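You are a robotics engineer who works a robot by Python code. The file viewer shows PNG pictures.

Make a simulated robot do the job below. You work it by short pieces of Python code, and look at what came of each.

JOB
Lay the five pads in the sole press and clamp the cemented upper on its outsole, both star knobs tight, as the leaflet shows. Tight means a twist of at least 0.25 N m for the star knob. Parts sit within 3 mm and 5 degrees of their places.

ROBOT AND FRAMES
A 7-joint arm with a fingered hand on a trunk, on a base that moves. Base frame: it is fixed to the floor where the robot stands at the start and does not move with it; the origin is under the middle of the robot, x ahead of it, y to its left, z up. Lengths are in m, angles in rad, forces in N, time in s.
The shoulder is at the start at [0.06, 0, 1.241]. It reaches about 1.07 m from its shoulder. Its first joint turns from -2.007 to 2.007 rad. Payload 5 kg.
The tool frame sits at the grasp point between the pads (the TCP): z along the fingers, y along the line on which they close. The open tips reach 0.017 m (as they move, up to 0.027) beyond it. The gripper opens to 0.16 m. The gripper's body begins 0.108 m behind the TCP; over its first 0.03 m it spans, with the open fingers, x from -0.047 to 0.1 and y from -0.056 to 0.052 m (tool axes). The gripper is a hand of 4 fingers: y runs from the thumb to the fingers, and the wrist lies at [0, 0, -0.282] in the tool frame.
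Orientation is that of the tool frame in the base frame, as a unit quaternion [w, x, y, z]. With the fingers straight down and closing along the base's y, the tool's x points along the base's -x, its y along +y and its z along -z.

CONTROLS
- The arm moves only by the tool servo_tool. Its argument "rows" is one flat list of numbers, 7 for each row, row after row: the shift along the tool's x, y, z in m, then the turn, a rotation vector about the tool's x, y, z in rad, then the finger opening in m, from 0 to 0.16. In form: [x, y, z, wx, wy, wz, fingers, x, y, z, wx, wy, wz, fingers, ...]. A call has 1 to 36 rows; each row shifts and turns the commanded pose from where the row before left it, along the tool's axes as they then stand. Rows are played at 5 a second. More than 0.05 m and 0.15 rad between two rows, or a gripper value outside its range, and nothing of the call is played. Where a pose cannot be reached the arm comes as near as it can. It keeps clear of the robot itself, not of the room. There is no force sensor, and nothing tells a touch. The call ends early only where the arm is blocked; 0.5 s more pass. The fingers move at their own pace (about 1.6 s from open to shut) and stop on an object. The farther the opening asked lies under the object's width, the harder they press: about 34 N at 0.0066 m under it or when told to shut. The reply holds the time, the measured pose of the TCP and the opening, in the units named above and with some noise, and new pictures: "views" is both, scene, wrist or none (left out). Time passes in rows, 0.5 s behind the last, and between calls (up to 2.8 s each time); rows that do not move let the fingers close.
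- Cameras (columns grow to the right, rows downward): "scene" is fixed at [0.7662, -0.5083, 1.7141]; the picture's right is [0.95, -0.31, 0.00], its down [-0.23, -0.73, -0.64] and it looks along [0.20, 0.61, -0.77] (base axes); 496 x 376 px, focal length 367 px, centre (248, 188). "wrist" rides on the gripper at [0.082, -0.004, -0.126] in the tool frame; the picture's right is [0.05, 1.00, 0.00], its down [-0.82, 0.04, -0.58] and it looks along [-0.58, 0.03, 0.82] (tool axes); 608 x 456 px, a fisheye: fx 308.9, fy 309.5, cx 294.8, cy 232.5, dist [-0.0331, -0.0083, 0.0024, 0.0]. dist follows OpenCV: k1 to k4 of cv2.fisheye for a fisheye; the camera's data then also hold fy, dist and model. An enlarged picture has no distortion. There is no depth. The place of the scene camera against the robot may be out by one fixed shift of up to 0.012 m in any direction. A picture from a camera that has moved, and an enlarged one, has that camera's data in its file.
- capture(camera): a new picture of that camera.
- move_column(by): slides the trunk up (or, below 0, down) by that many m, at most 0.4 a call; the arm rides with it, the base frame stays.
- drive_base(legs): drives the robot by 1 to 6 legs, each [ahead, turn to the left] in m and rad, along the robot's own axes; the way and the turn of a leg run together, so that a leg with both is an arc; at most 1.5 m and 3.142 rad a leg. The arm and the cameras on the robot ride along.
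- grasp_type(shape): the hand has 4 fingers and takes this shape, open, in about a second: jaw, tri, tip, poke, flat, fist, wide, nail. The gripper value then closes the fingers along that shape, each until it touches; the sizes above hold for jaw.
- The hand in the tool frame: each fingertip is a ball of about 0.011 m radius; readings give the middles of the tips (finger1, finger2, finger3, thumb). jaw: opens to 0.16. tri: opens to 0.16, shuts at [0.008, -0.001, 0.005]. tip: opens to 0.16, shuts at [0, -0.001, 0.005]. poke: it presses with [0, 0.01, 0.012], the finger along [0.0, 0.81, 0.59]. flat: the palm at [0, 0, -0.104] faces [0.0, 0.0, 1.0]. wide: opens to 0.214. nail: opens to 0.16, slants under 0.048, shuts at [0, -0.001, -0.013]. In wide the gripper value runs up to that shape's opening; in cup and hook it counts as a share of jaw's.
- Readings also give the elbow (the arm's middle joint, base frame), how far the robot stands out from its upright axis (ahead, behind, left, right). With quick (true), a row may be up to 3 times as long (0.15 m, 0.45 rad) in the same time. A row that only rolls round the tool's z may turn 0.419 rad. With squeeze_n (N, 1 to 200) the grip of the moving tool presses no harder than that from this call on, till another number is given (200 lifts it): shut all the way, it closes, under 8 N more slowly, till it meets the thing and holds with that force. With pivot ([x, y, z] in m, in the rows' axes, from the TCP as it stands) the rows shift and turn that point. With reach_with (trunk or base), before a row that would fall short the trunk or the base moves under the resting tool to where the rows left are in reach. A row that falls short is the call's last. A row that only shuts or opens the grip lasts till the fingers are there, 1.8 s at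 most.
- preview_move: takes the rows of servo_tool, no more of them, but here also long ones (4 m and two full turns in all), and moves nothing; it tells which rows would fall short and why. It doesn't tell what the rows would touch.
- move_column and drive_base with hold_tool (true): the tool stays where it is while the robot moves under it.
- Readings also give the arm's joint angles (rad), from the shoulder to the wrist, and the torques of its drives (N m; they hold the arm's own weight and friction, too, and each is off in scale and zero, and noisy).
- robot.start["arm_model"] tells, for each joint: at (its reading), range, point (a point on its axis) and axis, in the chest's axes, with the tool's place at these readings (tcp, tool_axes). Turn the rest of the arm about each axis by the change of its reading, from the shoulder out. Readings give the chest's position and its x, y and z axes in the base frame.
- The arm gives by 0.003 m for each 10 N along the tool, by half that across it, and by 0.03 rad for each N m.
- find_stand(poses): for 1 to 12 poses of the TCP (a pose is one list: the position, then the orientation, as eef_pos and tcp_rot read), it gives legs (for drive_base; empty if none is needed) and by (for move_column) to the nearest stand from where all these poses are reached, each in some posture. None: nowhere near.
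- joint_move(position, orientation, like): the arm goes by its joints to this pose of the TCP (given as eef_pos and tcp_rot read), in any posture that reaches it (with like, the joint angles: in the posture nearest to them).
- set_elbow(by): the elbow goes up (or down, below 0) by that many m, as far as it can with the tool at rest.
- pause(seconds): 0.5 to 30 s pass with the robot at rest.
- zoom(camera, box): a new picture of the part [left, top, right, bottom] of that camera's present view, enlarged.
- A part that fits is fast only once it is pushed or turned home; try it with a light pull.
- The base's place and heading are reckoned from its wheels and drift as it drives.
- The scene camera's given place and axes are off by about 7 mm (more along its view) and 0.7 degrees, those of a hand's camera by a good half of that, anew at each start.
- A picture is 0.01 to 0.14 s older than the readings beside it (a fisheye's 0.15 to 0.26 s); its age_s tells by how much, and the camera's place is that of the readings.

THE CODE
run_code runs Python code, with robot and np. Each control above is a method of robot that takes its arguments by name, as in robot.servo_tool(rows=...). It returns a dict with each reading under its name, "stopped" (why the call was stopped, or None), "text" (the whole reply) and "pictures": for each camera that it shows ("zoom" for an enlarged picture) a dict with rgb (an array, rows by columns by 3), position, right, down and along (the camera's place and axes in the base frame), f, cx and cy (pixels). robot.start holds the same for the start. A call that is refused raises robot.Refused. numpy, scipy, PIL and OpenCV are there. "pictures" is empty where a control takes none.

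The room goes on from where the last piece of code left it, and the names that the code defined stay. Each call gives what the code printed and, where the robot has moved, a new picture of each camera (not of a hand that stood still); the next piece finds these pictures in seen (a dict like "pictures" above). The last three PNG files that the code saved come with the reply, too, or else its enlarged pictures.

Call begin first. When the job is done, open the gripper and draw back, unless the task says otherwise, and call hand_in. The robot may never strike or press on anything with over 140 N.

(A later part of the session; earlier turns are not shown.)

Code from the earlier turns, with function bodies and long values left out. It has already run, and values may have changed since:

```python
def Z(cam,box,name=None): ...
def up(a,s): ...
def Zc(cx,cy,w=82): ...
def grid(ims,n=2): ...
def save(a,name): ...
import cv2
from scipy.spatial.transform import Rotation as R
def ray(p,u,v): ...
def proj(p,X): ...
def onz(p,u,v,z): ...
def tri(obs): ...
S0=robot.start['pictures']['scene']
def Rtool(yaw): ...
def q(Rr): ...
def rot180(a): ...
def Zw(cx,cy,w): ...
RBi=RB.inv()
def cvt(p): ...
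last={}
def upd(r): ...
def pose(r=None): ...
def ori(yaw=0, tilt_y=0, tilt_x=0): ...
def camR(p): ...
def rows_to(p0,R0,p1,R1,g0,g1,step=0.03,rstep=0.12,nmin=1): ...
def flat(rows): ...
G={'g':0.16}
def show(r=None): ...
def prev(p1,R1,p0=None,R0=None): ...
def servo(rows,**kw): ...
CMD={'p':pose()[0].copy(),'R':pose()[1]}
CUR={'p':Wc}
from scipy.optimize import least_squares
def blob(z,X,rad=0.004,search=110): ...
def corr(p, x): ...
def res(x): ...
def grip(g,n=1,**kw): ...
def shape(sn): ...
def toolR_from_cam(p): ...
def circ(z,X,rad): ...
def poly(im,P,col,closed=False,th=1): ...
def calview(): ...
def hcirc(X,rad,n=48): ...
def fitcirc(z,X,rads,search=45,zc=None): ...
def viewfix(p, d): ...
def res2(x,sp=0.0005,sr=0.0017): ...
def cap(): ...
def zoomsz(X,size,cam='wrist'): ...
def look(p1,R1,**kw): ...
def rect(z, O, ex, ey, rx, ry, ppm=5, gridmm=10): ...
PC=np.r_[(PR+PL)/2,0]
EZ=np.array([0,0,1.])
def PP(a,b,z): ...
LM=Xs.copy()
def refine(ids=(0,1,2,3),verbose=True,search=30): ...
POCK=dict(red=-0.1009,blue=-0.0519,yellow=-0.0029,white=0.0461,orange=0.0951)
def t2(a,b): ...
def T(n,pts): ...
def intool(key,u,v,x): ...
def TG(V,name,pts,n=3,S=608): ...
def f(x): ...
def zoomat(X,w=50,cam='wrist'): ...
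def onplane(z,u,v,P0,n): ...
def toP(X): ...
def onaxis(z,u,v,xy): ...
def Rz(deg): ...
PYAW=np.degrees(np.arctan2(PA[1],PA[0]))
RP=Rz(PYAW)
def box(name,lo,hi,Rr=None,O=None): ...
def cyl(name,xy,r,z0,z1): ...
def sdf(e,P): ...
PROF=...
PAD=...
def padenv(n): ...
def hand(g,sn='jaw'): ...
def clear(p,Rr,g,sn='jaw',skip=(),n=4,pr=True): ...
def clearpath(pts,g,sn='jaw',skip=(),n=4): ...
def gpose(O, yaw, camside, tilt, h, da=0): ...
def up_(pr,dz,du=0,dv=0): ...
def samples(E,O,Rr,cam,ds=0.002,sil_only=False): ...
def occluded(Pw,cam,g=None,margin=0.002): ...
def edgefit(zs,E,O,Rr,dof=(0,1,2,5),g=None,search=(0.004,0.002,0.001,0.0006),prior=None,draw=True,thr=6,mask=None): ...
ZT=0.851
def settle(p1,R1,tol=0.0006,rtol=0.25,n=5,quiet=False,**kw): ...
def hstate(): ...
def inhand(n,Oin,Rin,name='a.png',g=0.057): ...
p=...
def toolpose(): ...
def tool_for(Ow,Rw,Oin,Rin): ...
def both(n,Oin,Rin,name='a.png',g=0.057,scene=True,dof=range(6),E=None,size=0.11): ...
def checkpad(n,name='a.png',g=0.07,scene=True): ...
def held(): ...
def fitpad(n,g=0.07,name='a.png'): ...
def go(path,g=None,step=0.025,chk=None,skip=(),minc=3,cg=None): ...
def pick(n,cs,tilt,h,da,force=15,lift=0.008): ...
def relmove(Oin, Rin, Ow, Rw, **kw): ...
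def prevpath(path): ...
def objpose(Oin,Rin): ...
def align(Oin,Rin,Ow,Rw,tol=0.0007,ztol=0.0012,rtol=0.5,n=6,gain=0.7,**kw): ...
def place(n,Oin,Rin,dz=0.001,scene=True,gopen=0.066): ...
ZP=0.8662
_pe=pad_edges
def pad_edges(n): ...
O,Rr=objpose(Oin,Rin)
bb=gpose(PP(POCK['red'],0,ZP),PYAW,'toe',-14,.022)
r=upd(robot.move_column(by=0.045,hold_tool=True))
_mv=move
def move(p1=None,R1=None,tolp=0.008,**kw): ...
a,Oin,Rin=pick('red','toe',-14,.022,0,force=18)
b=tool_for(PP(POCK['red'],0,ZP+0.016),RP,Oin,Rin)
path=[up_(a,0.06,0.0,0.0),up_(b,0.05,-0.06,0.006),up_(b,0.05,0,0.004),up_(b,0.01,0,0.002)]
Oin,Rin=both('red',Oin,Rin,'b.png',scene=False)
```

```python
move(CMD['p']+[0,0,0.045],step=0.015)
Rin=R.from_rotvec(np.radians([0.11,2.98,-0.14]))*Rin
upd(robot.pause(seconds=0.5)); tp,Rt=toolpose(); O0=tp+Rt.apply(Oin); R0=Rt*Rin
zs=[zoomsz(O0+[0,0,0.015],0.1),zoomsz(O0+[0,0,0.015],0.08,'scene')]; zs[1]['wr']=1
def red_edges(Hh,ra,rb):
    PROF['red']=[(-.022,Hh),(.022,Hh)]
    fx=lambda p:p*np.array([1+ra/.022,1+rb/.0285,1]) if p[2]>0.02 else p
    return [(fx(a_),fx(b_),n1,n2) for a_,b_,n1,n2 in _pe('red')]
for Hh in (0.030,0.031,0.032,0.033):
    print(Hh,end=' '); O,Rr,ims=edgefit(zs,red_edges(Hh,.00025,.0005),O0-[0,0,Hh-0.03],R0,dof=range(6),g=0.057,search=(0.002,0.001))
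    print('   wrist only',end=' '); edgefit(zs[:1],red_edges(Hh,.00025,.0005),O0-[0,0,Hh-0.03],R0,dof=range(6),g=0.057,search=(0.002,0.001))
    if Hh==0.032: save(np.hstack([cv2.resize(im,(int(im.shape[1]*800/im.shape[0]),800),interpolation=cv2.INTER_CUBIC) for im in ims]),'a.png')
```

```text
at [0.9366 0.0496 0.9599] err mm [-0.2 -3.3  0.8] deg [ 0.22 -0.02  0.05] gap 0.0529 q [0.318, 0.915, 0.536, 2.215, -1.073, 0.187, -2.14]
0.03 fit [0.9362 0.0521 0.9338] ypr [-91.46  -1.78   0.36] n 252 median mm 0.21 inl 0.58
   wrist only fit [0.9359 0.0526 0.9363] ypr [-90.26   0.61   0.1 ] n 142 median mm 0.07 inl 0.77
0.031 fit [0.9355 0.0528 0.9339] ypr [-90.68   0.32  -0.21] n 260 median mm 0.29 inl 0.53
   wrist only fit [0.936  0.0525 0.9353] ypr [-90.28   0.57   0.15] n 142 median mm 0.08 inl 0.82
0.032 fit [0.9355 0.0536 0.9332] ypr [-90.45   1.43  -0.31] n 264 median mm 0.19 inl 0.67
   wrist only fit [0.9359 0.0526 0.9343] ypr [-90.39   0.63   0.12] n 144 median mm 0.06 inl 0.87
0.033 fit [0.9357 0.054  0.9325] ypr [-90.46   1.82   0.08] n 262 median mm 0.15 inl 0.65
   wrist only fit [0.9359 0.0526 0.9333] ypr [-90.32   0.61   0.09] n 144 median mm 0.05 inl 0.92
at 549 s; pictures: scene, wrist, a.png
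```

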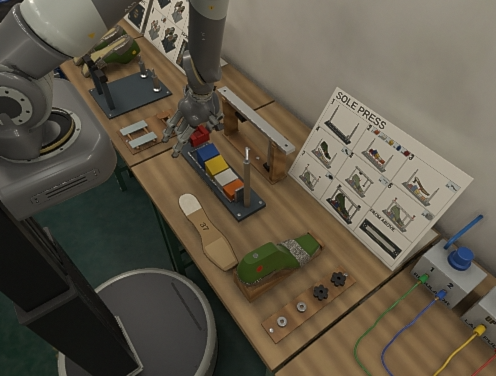

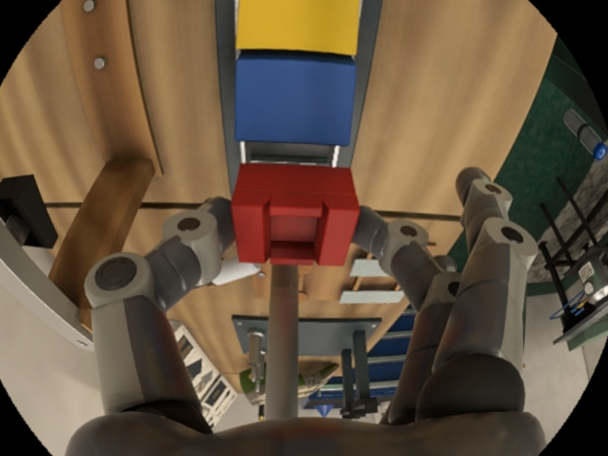

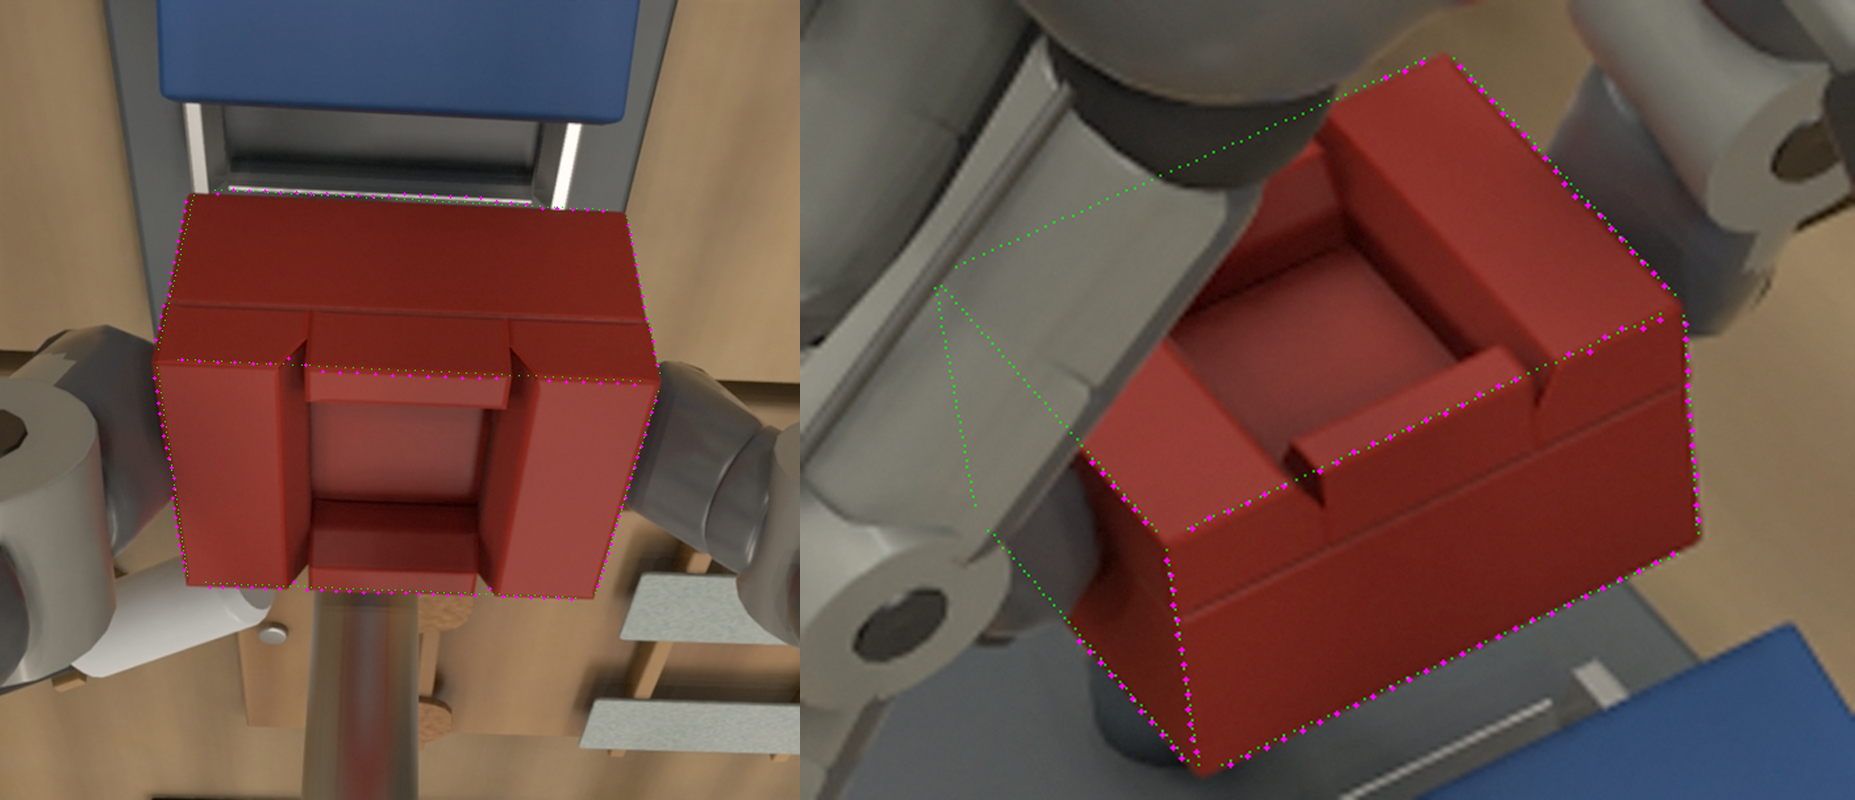

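```python
RE=red_edges(0.032,.00025,.0005)
def pad_edges(n): return RE if n=='red' else _pe(n)
O=np.array([0.9357,0.0531,0.9338]); Rr=R.from_euler('ZYX',[-90.4,0.8,0.0],degrees=True)
Oin,Rin=Rt.inv().apply(O-tp),Rt.inv()*Rr
align(Oin,Rin,PP(POCK['red']-0.001,0,0.93),RP,n=3)
move(CMD['p']+[0,0,-0.045],step=0.01,sync=0)
align(Oin,Rin,PP(POCK['red'],0,ZP+0.012),RP)
move(CMD['p']+[0,0,-0.006],step=0.002,sync=0,hold=2)
align(Oin,Rin,PP(POCK['red'],0,ZP+0.006),RP,tol=0.001,n=2)
move(CMD['p']+[0,0,-0.004],step=0.002,sync=0,hold=2)
O,Rr=objpose(Oin,Rin); print(toP(O)*1000); hstate()
grip(0.066); upd(robot.pause(seconds=1.5)); hstate()
go([(CMD['p']+[0,-0.002,0.03],CMD['R']),(CMD['p']+[0,-0.02,0.08],CMD['R']),(np.array([0.938,-0.02,1.15]),ori(90))],step=0.015,minc=0)
shape('jaw')
look([0.99,0.03,1.15],ori(0)); d=refine()
O=PP(POCK['red'],0,ZP); c=O+[0,0,0.02]
zs=[viewfix(zoomsz(c,0.11),d),zoomsz(c,0.1,'scene')]
O,Rr,im_=edgefit(zs[:1],RE,O,RP,dof=(0,1,2,5),search=(0.002,0.001),mask=lambda P:P[:,2]>0.02)
print('off mm',((toP(O)-[POCK['red'],0,ZP])*1000).round(2),'ypr',(RP.inv()*Rr).as_euler('ZYX',degrees=True).round(2))
save(np.hstack([im_[0],cv2.resize(zs[1]['rgb'],(802,608))]),'a.png')
```

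```text
aligned 2 mm [-0.2  0.4  0. ] deg [ 0.06 -0.17 -0.06]
at [0.9386 0.0523 0.9112] err mm [-0.9  0.7 -0.9] deg [-0.26 -0.01  0.02] gap 0.0529 q [0.162, 0.993, 0.372, 2.149, -1.091, 0.056, -2.035]
aligned 2 mm [-0.6 -0.   0.3] deg [-0.35  0.18 -0.08]
at [0.9406 0.0462 0.8998] err mm [ 1.  -2.3 -0.1] deg [-0.43 -0.04 -0.15] gap 0.0529 q [0.15, 1.019, 0.353, 2.129, -1.094, 0.051, -2.033]
aligned 1 mm [-0.3  0.4  0. ] deg [-0.03 -0.05 -0.07]
at [0.9383 0.0481 0.8934] err mm [-1.1 -1.4 -1.2] deg [-0.33 -0.14 -0.16] gap 0.0519 q [0.124, 1.026, 0.323, 2.126, -1.087, 0.012, -2.016]
[-100.6751   -0.2313  868.7752]
gap 0.0519 tips [[0.0303, 0.0948, 0.0046], [-0.0002, 0.0348, 0.0062], [-0.0296, 0.0955, 0.0046], [0.0009, -0.0388, 0.0042]] tq [0.07, -28.32, 6.07, -3.26, -0.21, -0.64, -0.14]
gap 0.0659 tips [[0.0299, 0.124, -0.014], [-0.0003, 0.0431, 0.0063], [-0.0297, 0.1227, -0.0115], [0.0002, -0.0465, 0.0044]] tq [0.08, -27.85, 5.53, -2.2, -0.12, -0.57, -0.17]
[(4.1, 'rail-', 'f2tip'), (5.2, 'rail+', 'thtip'), (11.0, 'plate', 'thtip'), (12.9, 'blue', 'f2tip')]
at [0.9385 0.0477 0.9243] err mm [-0.9  0.2 -0.3] deg [-0.42 -0.21 -0.17] gap 0.0659 q [0.213, 0.969, 0.412, 2.171, -1.107, 0.094, -2.054]
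at [0.9395 0.0305 0.9744] err mm [ 0.1  1.  -0.2] deg [-0.21  0.1  -0.29] gap 0.0659 q [0.436, 0.899, 0.62, 2.229, -1.086, 0.278, -2.224]
at [ 0.9396 -0.0204  1.1508] err mm [ 1.6 -0.4  0.8] deg [ 0.07 -0.09 -0.02] gap 0.0659 q [0.686, 0.475, 1.009, 2.271, -0.853, 0.822, -2.581]
at [0.9896 0.0291 1.148 ] err mm [-0.4 -0.9 -2. ] deg [0.04 0.23 0.06] gap 0.1597 q [0.25, 0.476, 0.63, 2.082, -0.641, 0.829, -1.141]
ids [(0, 1134), (1, 1052), (2, 1025), (3, 1012)] before [ 1.1  0.9 -0.5  0.6  0.9 -0.4  1.7 -0.2 -0.1  1.1 -0.3  0.1] after [ 0.1 -0.   0.  -0.2  0.1 -0.1  0.2 -0.  -0.  -0.1 -0.  -0. ] D [ 0.17 -0.07 -1.43] [ 0.02 -0.12 -0.08]
fit [0.9382 0.052  0.8694] ypr [-90.27   0.     0.  ] n 94 median mm 0.07 inl 0.95
off mm [ 0.03 -0.45  3.21] ypr [0.1 0.  0. ]
at 572 s; pictures: scene, wrist, a.png
```

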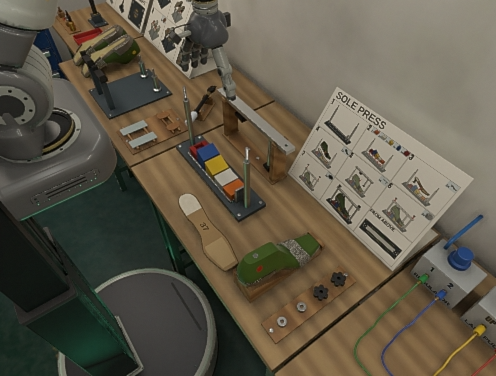

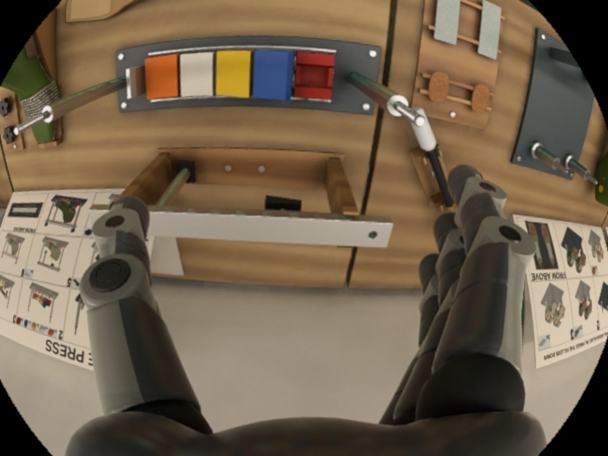

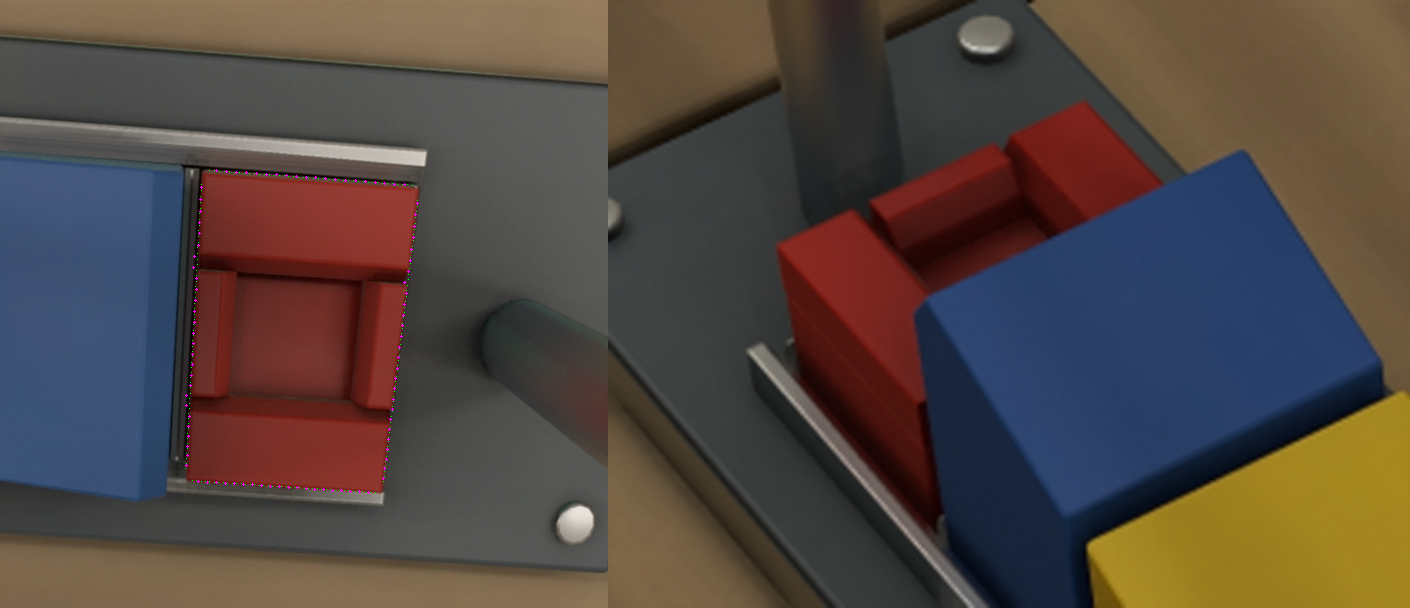

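```python
k=496/802
print(toP(tri([(zs[0],418,186),(zs[1],(778-608)*k,243*k)])[0])*1000)
print(toP(tri([(zs[0],383,491),(zs[1],(1087-608)*k,101*k)])[0])*1000)
print('expected top',(ZP+0.032)*1000)
```

```text
[-122.8174  -28.9519  898.9605]
[-123.6138   29.2825  897.5626]
expected top 898.2
at 572 s; pictures: none, as the robot has not moved
```

```python
PAD['red']=[PP(POCK['red'],0,ZP),PYAW]; padenv('red')
move([0.99,-0.05,1.18],ori(0))
r=upd(robot.drive_base(legs=[[-0.08,0]])); print(r['robot x, y, heading'],r['stopped'])
BC={'R':R.identity(),'t':np.zeros(3)}
def cvt(p):
    p=dict(p); sc=np.linalg.norm(np.array(p['position'])-S0['position'])<0.02
    for k in ('position','right','down','along'):
        p[k]=RBi.apply(np.array(p[k],float))
        if not sc: p[k]=BC['R'].apply(p[k])+(BC['t'] if k=='position' else 0)
    return p
def pose(r=None):
    r=r or last
    w,x,y,z=r['tcp_rot']
    return BC['R'].apply(RBi.apply(r['eef_pos']))+BC['t'],BC['R']*RBi*R.from_quat([x,y,z,w])
upd(robot.pause(seconds=0.5)); CMD['p'],CMD['R']=pose(); show()
def lmobs(ids,search=45):
    p=CUR['p']; ob=[]
    for i in ids:
        u,v=proj(p,LM[i])[0]
        if 22<u<586 and 22<v<400 and (v<160 or 170<u<415):
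            z=zoomat(LM[i],40); b=fitcirc(z,LM[i],[0.0045] if i<4 else [0.0032],search=search); ob.append((i,z,b[1],b[0]))
    return ob
REG=[]
for p1,R1,ids in [([0.98,-0.05,1.17],ori(0),(0,1,2,3)),([0.939,0.106,1.15],ori(-60),(2,3,5)),([0.939,0.106,1.15],ori(-150),(2,3,5)),([0.937,-0.2,1.15],ori(-150),(0,1,4)),([0.937,-0.2,1.15],ori(-60),(0,1,4)),([0.937,-0.2,1.15],ori(-230),(0,1,4))]:
    look(p1,R1,quiet=True); REG.append(lmobs(ids,60))
def freg(x):
    out=[];D=x[4:].reshape(-1,6); Q=R.from_euler('z',x[3])
    for k,ob in enumerate(REG):
        for i,z,c,sc in ob:
            o,d=ray(viewfix(z,D[k]),*c); o=PC+Q.apply(o-PC)+x[:3]; d=Q.apply(d); e=LM[i]-o; out+=list((e-d*(e@d))/0.0002)
    return np.r_[out,(D[:,:3]/0.0005).ravel(),(D[:,3:]/0.0017).ravel()]
s=least_squares(freg,np.zeros(4+6*len(REG)),loss='soft_l1',x_scale=0.001)
print(s.x[:3]*1000,np.degrees(s.x[3])); print([[ (o[0],int(o[3])) for o in ob] for ob in REG])
n=sum(len(o) for o in REG)*3; print((np.linalg.norm(s.fun[:n].reshape(-1,3),axis=1)*0.2).round(2)); D=s.x[4:].reshape(-1,6); print(np.c_[D[:,:3]*1000,np.degrees(D[:,3:])].round(2))
```

```text
at [ 0.9892 -0.0499  1.1819] err mm [-0.8  0.1  1.9] deg [0.04 0.23 0.19] gap 0.1597 q [0.464, 0.372, 0.661, 2.119, -0.56, 0.88, -1.407]
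[0.4151, 0.0306, 0.303] None
t 574.4 p [ 0.9101 -0.0515  1.1819] ypr [0.06 0.23 0.04] gap 0.1597 q [0.463, 0.372, 0.66, 2.117, -0.562, 0.881, -1.405] stop None
[ 0.256   0.7662 -0.0648] 0.05150544306349525
[[(0, 1045), (1, 1020), (2, 1016), (3, 1095)], [(2, 923), (3, 940), (5, 346)], [(2, 998), (3, 1008), (5, 770)], [(0, 390), (1, 1062), (4, 868)], [(0, 1101), (1, 994), (4, 588)], [(0, 1025), (1, 987), (4, 586)]]
[0.11 0.07 0.14 0.09 0.09 0.11 0.11 0.11 0.13 0.07 0.1  0.05 0.48 0.05 0.04 0.05 0.04 0.05 0.09]
[[-0.05 -0.02  0.07 -0.01  0.04 -0.03]
 [ 0.44 -0.26  0.17 -0.02 -0.11  0.02]
 [-0.47 -0.14  0.01 -0.11  0.09 -0.02]
 [-0.21  0.72 -0.12 -0.04  0.04  0.01]
 [-0.03 -0.13 -0.02 -0.11 -0.03  0.01]
 [ 0.34  0.1  -0.11  0.01 -0.03  0.01]]
at 595 s; pictures: scene, wrist, 997_zoom.png, 998_zoom.png, 999_zoom.png
```

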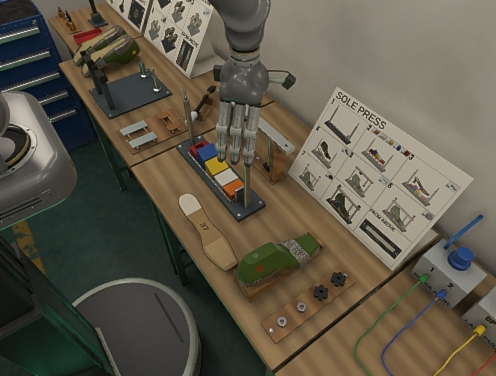

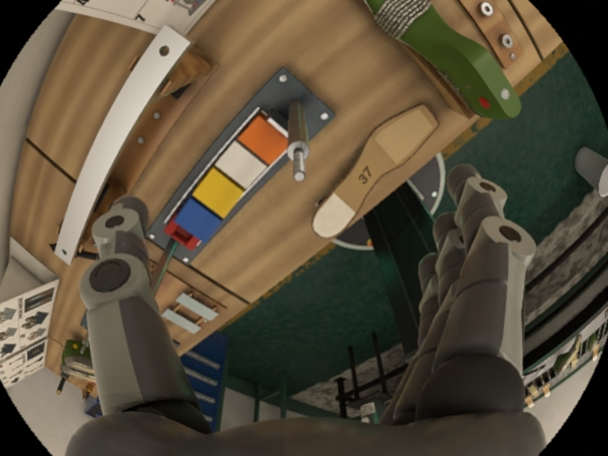

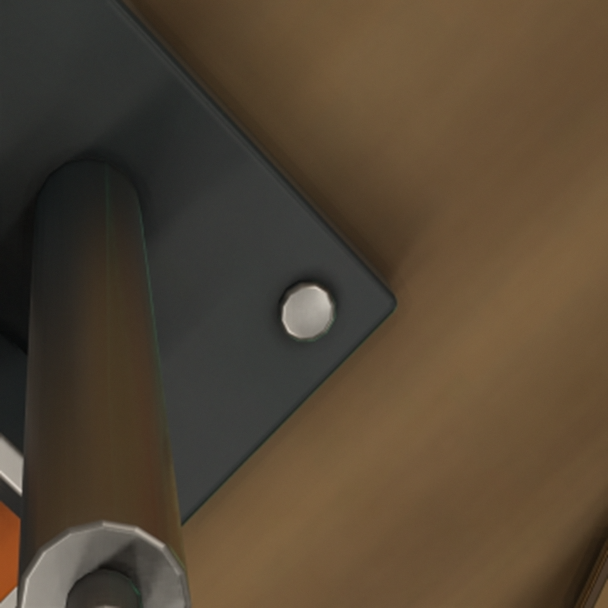

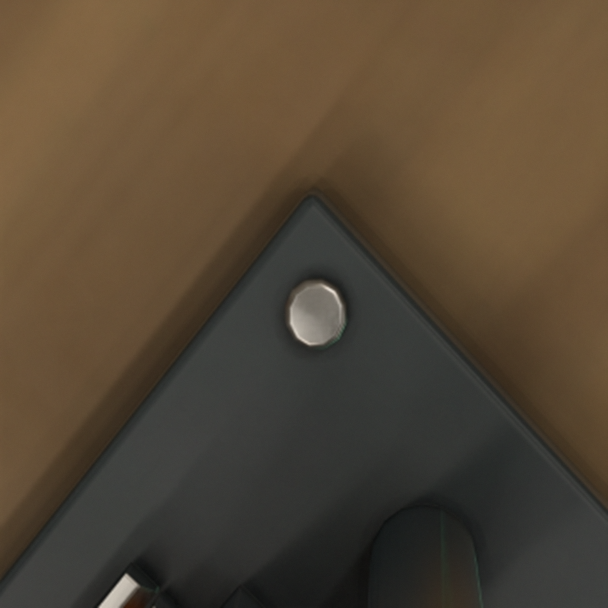

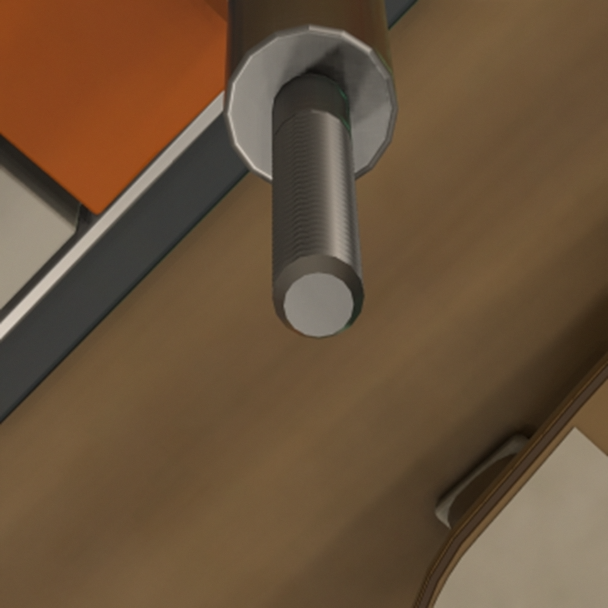

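```python
Q=R.from_euler('z',s.x[3]); BC['R']=Q; BC['t']=PC-Q.apply(PC)+s.x[:3]
CMD['p']=Q.apply(CMD['p'])+BC['t']; CMD['R']=Q*CMD['R']
path=[(np.array([0.88,-0.25,1.17]),ori(-120)),(np.array([0.80,-0.25,1.12]),ori(0)),(np.array([0.72,-0.22,0.98]),ori(0)),(np.array([0.68,-0.21,0.84]),ori(0,-8))]
prevpath(path)
clearpath([(CMD['p'],CMD['R'])]+path,0.16)
```

```text
['every row is in reach']
[(13.4, 'table', 'f3tip'), (19.2, 'sole1', 'f3tip'), (27.4, 'thrR', 'f3tip'), (41.7, 'sole2', 'f3tip')]
at 595 s; pictures: scene, wrist
```

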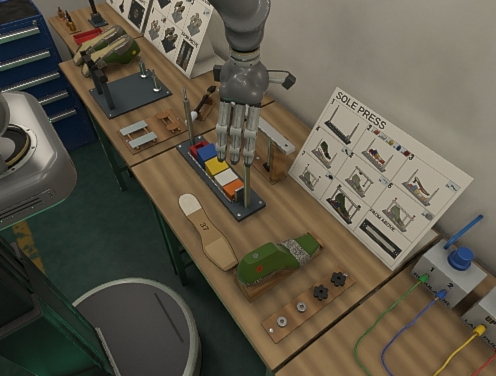

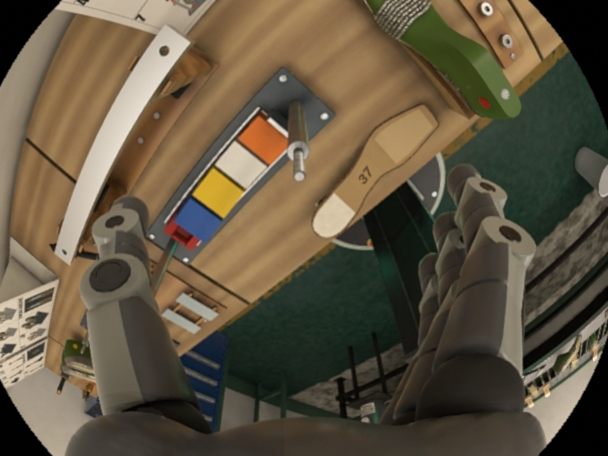

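```python
box('table',[0.722,-1.5,0.7],[1.327,1.5,ZT])
go([(np.array([0.88,-0.25,1.17]),ori(-120)),(np.array([0.80,-0.25,1.12]),ori(0)),(np.array([0.72,-0.22,1.0]),ori(0)),(np.array([0.68,-0.2,0.89]),ori(0,0))])
upd(robot.pause(seconds=0.5)); p=cap()
SS=[zoomsz([0.795,-0.14,0.885],0.13),zoomsz([0.795,-0.24,0.865],0.13)]
print('edge',onz(p,*proj(p,[0.727,-0.2,ZT])[0],ZT))
prevpath([(np.array([0.665,-0.19,0.89]),ori(0,0)),(np.array([0.665,-0.19,0.84]),ori(0,-8))])
save(np.hstack([rot180(z['rgb']) for z in SS]),'a.png')
```

```text
[(24.1, 'table', 'f3tip'), (27.4, 'thrR', 'f3tip'), (29.5, 'sole1', 'f3tip'), (56.2, 'sole2', 'f3tip')]
at [ 0.8801 -0.2511  1.1673] err mm [ 0.1 -1.1 -2.7] deg [ 0.04 -0.11  0.28] gap 0.1597 q [0.36, 0.316, 0.016, 2.147, -0.209, 0.787, -0.037]
at [ 0.798  -0.2474  1.1205] err mm [-2.   2.6  0.5] deg [-0.02 -0.11  0.35] gap 0.1597 q [0.829, 0.319, 0.44, 2.384, -0.435, 0.56, -1.876]
at [ 0.7274 -0.2229  1.0084] err mm [ 7.4 -2.9  8.4] deg [-0.02 -0.11  0.11] gap 0.1597 q [0.459, 0.562, 0.019, 2.564, -0.581, 0.019, -1.452]
time_s: 604.5
eef_pos: [0.7605, 0.0121, 1.0085]
tcp_rot: [0.001, -0.157, 0.988, 0.0]
finger_gap: 0.1597
shape: jaw
fingertips: [[0.0304, 0.0907, 0.0061], [-0.0003, 0.0912, 0.0079], [-0.0306, 0.0907, 0.0063], [0.0012, -0.0933, 0.0035]]
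joint angles: [0.459, 0.562, 0.019, 2.564, -0.581, 0.019, -1.452]
joint torques: [-0.41, -20.36, -0.68, -2.81, -0.11, -0.06, -0.17]
elbow: [0.7171, 0.0159, 1.6791]
o
Traceback (most recent call last):
  File "code69", line 3, in <module>
    go([(np.array([0.88,-0.25,1.17]),ori(-120)),(np.array([0.80,-0.25,1.12]),ori(0)),(np.array([0.72,-0.22,1.0]),ori(0)),(np.array([0.68,-0.2,0.89]),ori(0,0))])
    ~~^^^^^^^^^^^^^^^^^^^^^^^^^^^^^^^^^^^^^^^^^^^^^^^^^^^^^^^^^^^^^^^^^^^^^^^^^^^^^^^^^^^^^^^^^^^^^^^^^^^^^^^^^^^^^^^^^^^^^^^^^^^^^^^^^^^^^^^^^^^^^^^^^^^^^^^^^^
  File "code50", line 12, in go
    move(*pp,g=g,step=step)
    ~~~~^^^^^^^^^^^^^^^^^^^
  File "code62", line 12, in move
    print(r['text'][:400]); CMD['p'],CMD['R']=p,Rr; raise RuntimeError('fell short')
                                                    ^^^^^^^^^^^^^^^^^^^^^^^^^^^^^^^^
RuntimeError: fell short
at 604 s; pictures: scene, wrist
```

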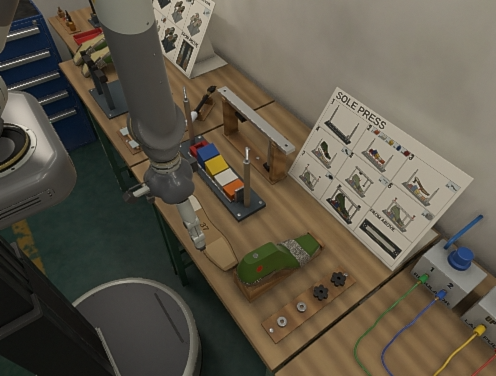

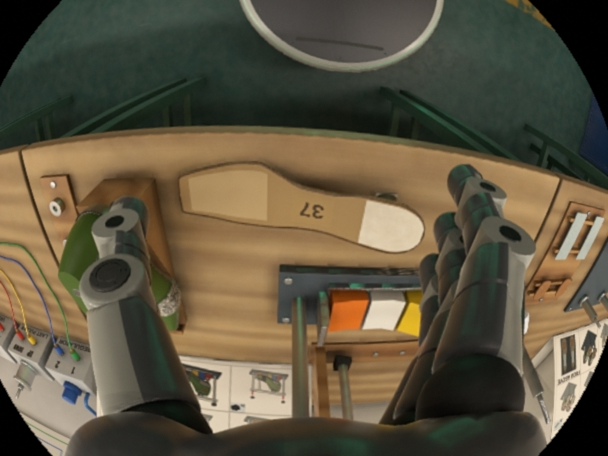

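```python
servo([[0]*6+[G['g']]]*2); CMD['p'],CMD['R']=pose()
upd(robot.pause(seconds=0.5)); p=cap()
SS=[zoomsz([0.795,-0.14,0.885],0.13),zoomsz([0.795,-0.27,0.865],0.16)]
print('edge',onz(p,310,133,ZT))
path=[(np.array([0.73,-0.22,0.95]),ori(0)),(np.array([0.70,-0.22,0.905]),ori(0)),(np.array([0.665,-0.22,0.88]),ori(0)),(np.array([0.66,-0.22,0.84]),ori(0))]
for i in range(4): prevpath(path[:i+1])
clearpath([(CMD['p'],CMD['R'])]+path,0.16)
save(np.hstack([rot180(z['rgb']) for z in SS]),'a.png')
```

```text
edge [ 0.7247 -0.2068  0.851 ]
['every row is in reach']
['every row is in reach']
['every row is in reach']
['every row is in reach']
[(8.2, 'sole1', 'f3tip'), (18.7, 'table', 'f3tip'), (34.1, 'sole2', 'f3tip'), (49.4, 'sole3', 'thtip')]
at 605 s; pictures: scene, wrist, a.png
```

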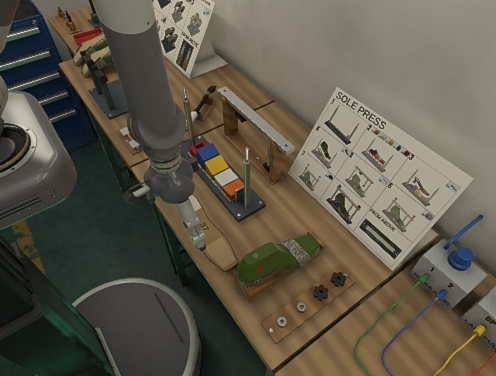

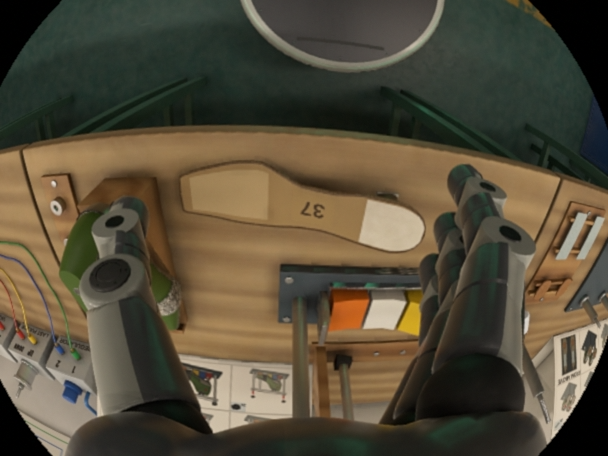

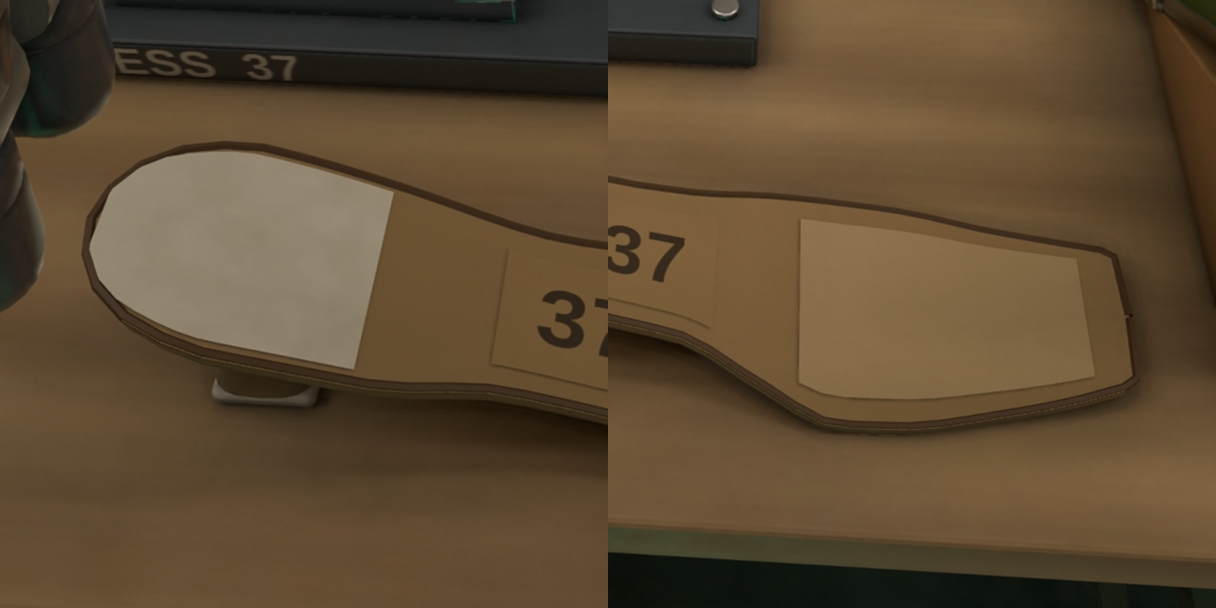

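```python
go([(np.array([0.725,-0.22,0.955]),ori(0)),(np.array([0.695,-0.22,0.91]),ori(0)),(np.array([0.665,-0.21,0.88]),ori(0)),(np.array([0.66,-0.19,0.835]),ori(0,-5))],step=0.015)
upd(robot.pause(seconds=0.5)); p=cap()
SS+=[zoomsz([0.795,-0.14,0.885],0.13),zoomsz([0.795,-0.25,0.865],0.16)]
save(np.vstack([rect(z,[0.772,0,ZT],[0,-1,0],EZ,rg,(-15,85),9,10) for z,rg in zip(SS[2:],[(80,260),(170,350)])]),'a.png')
save(np.hstack([rot180(z['rgb']) for z in SS[2:]]),'b.png')
```

```text
[(15.1, 'sole1', 'f3tip'), (18.3, 'table', 'f3tip'), (39.4, 'sole2', 'f3tip'), (56.3, 'sole3', 'thtip')]
at [ 0.7245 -0.2203  0.9556] err mm [-0.5 -0.3  0.6] deg [ 0.13  0.1  -0.46] gap 0.1597 q [0.319, 0.756, -0.112, 2.519, -0.501, -0.173, -1.391]
at [ 0.694  -0.2184  0.9104] err mm [-1.   1.6  0.4] deg [ 0.11 -0.02 -0.46] gap 0.1597 q [0.251, 0.937, -0.197, 2.52, -0.389, -0.398, -1.377]
at [ 0.6634 -0.2103  0.8798] err mm [-1.6 -0.3 -0.2] deg [0.02 0.11 0.11] gap 0.1597 q [0.213, 1.079, -0.223, 2.534, -0.279, -0.576, -1.375]
at [ 0.6591 -0.1885  0.8347] err mm [-0.9  1.5 -0.3] deg [ 0.19  0.33 -0.09] gap 0.1597 q [0.195, 1.262, -0.182, 2.506, -0.075, -0.841, -1.37]
at 610 s; pictures: scene, wrist, a.png, b.png
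```

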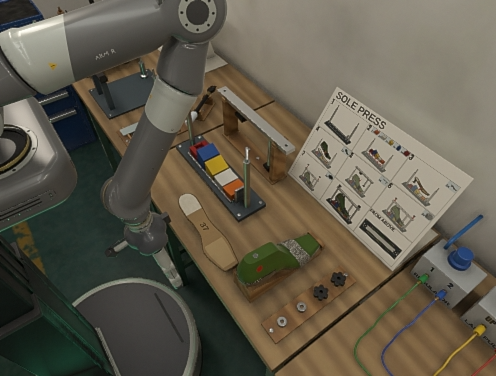

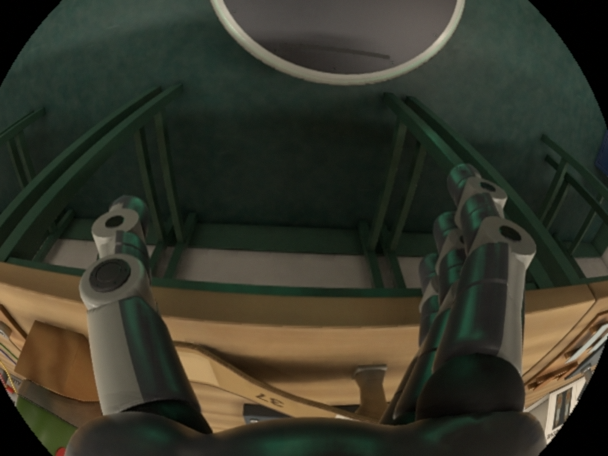

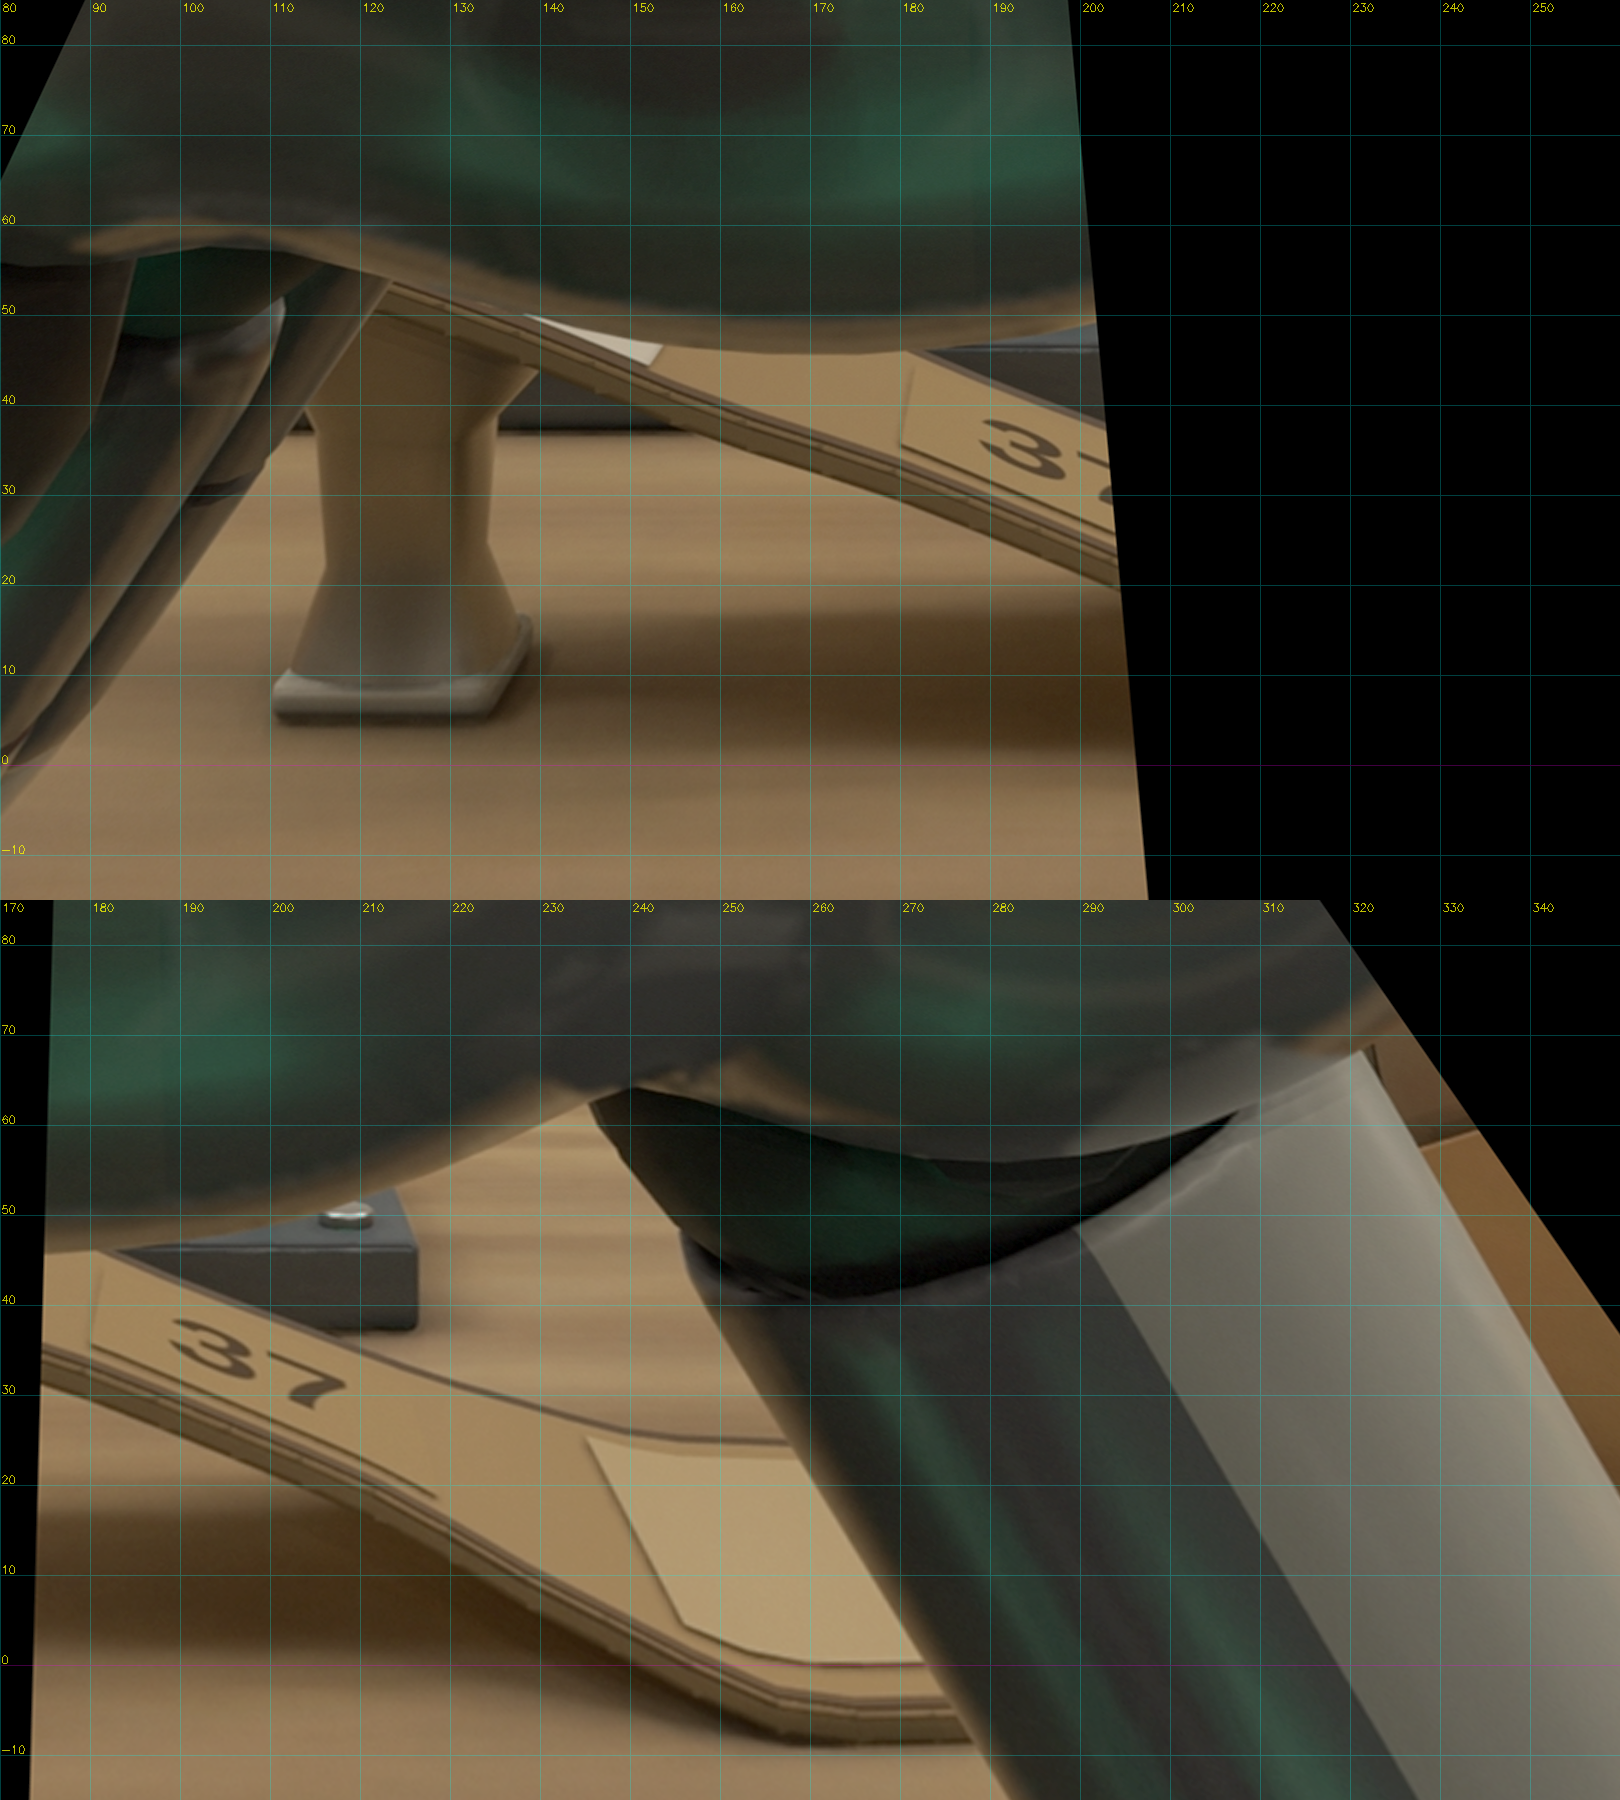

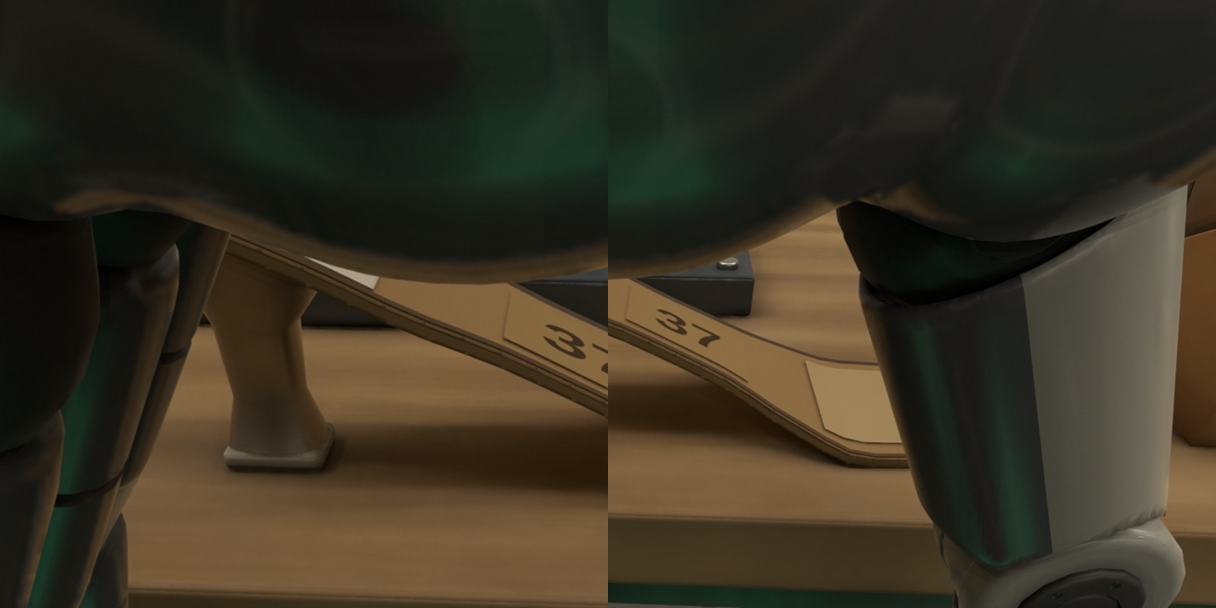

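```python
go([(np.array([0.665,-0.21,0.88]),ori(0)),(np.array([0.695,-0.22,0.91]),ori(0)),(np.array([0.728,-0.22,0.955]),ori(0)),(np.array([0.79,-0.22,1.03]),ori(0))],step=0.02)
go([(np.array([0.795,-0.24,1.04]),ori(-90))],g=0.1)
upd(robot.pause(seconds=0.5)); p=cap()
ST=[zoomsz([0.795,-0.15,0.895],0.15),zoomsz([0.795,-0.27,0.86],0.17)]
go([(np.array([0.795,-0.05,0.96]),ori(-90,-15))],g=0.1)
upd(robot.pause(seconds=0.5)); p=cap(); SH=zoomsz([0.795,-0.12,0.88],0.1)
print('lift near corners',onz(SS[2],608-226,608-470,ZT),onz(SS[2],608-321,608-471,ZT),onz(SS[0],608-212,608-405,ZT),onz(SS[0],608-313,608-407,ZT))
save(np.hstack([ST[0]['rgb'],ST[1]['rgb'],SH['rgb']]),'a.png')
```

```text
[(13.6, 'sole1', 'f3tip'), (18.4, 'table', 'f3tip'), (38.7, 'sole2', 'f3tip'), (55.3, 'last1', 'thtip')]
at [ 0.6641 -0.2092  0.8788] err mm [-0.9  0.8 -1.2] deg [-0.23  0.04  0.11] gap 0.1597 q [0.204, 1.072, -0.223, 2.541, -0.265, -0.578, -1.379]
at [ 0.6949 -0.219   0.9114] err mm [-0.1  1.   1.4] deg [-0.23  0.04 -0.  ] gap 0.1597 q [0.239, 0.925, -0.204, 2.527, -0.393, -0.394, -1.375]
at [ 0.7263 -0.2205  0.9549] err mm [-1.7 -0.5 -0.1] deg [-0.08  0.24 -0.  ] gap 0.1597 q [0.316, 0.745, -0.11, 2.515, -0.534, -0.152, -1.37]
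at [ 0.7911 -0.2213  1.0304] err mm [ 1.1 -1.3  0.4] deg [-0.08  0.24 -0.  ] gap 0.1597 q [0.583, 0.532, 0.239, 2.417, -0.607, 0.279, -1.501]
[(48.1, 'postR', 'f3'), (51.9, 'thrR', 'f3'), (91.5, 'last1t', 'thtip'), (96.1, 'sole1', 'f3tip')]
at [ 0.796  -0.2414  1.0397] err mm [ 1.  -1.4 -0.3] deg [ 0.09  0.07 -0.13] gap 0.0979 q [0.342, 0.511, -0.065, 2.393, 0.063, 0.281, -0.602]
[(42.6, 'blue', 'f1tip'), (46.5, 'sole1', 'f3tip'), (48.9, 'postR', 'f3'), (52.9, 'yellow', 'f1tip')]
at [ 0.7948 -0.0499  0.9607] err mm [-0.2  0.1  0.7] deg [ 0.13  0.1  -0.25] gap 0.0989 q [-0.756, 0.829, -0.387, 2.346, 0.356, 0.157, 0.031]
lift near corners [ 0.782  -0.1061  0.851 ] [ 0.7828 -0.1312  0.851 ] [ 0.7824 -0.105   0.851 ] [ 0.7832 -0.1304  0.851 ]
at 622 s; pictures: scene, wrist, a.png
```

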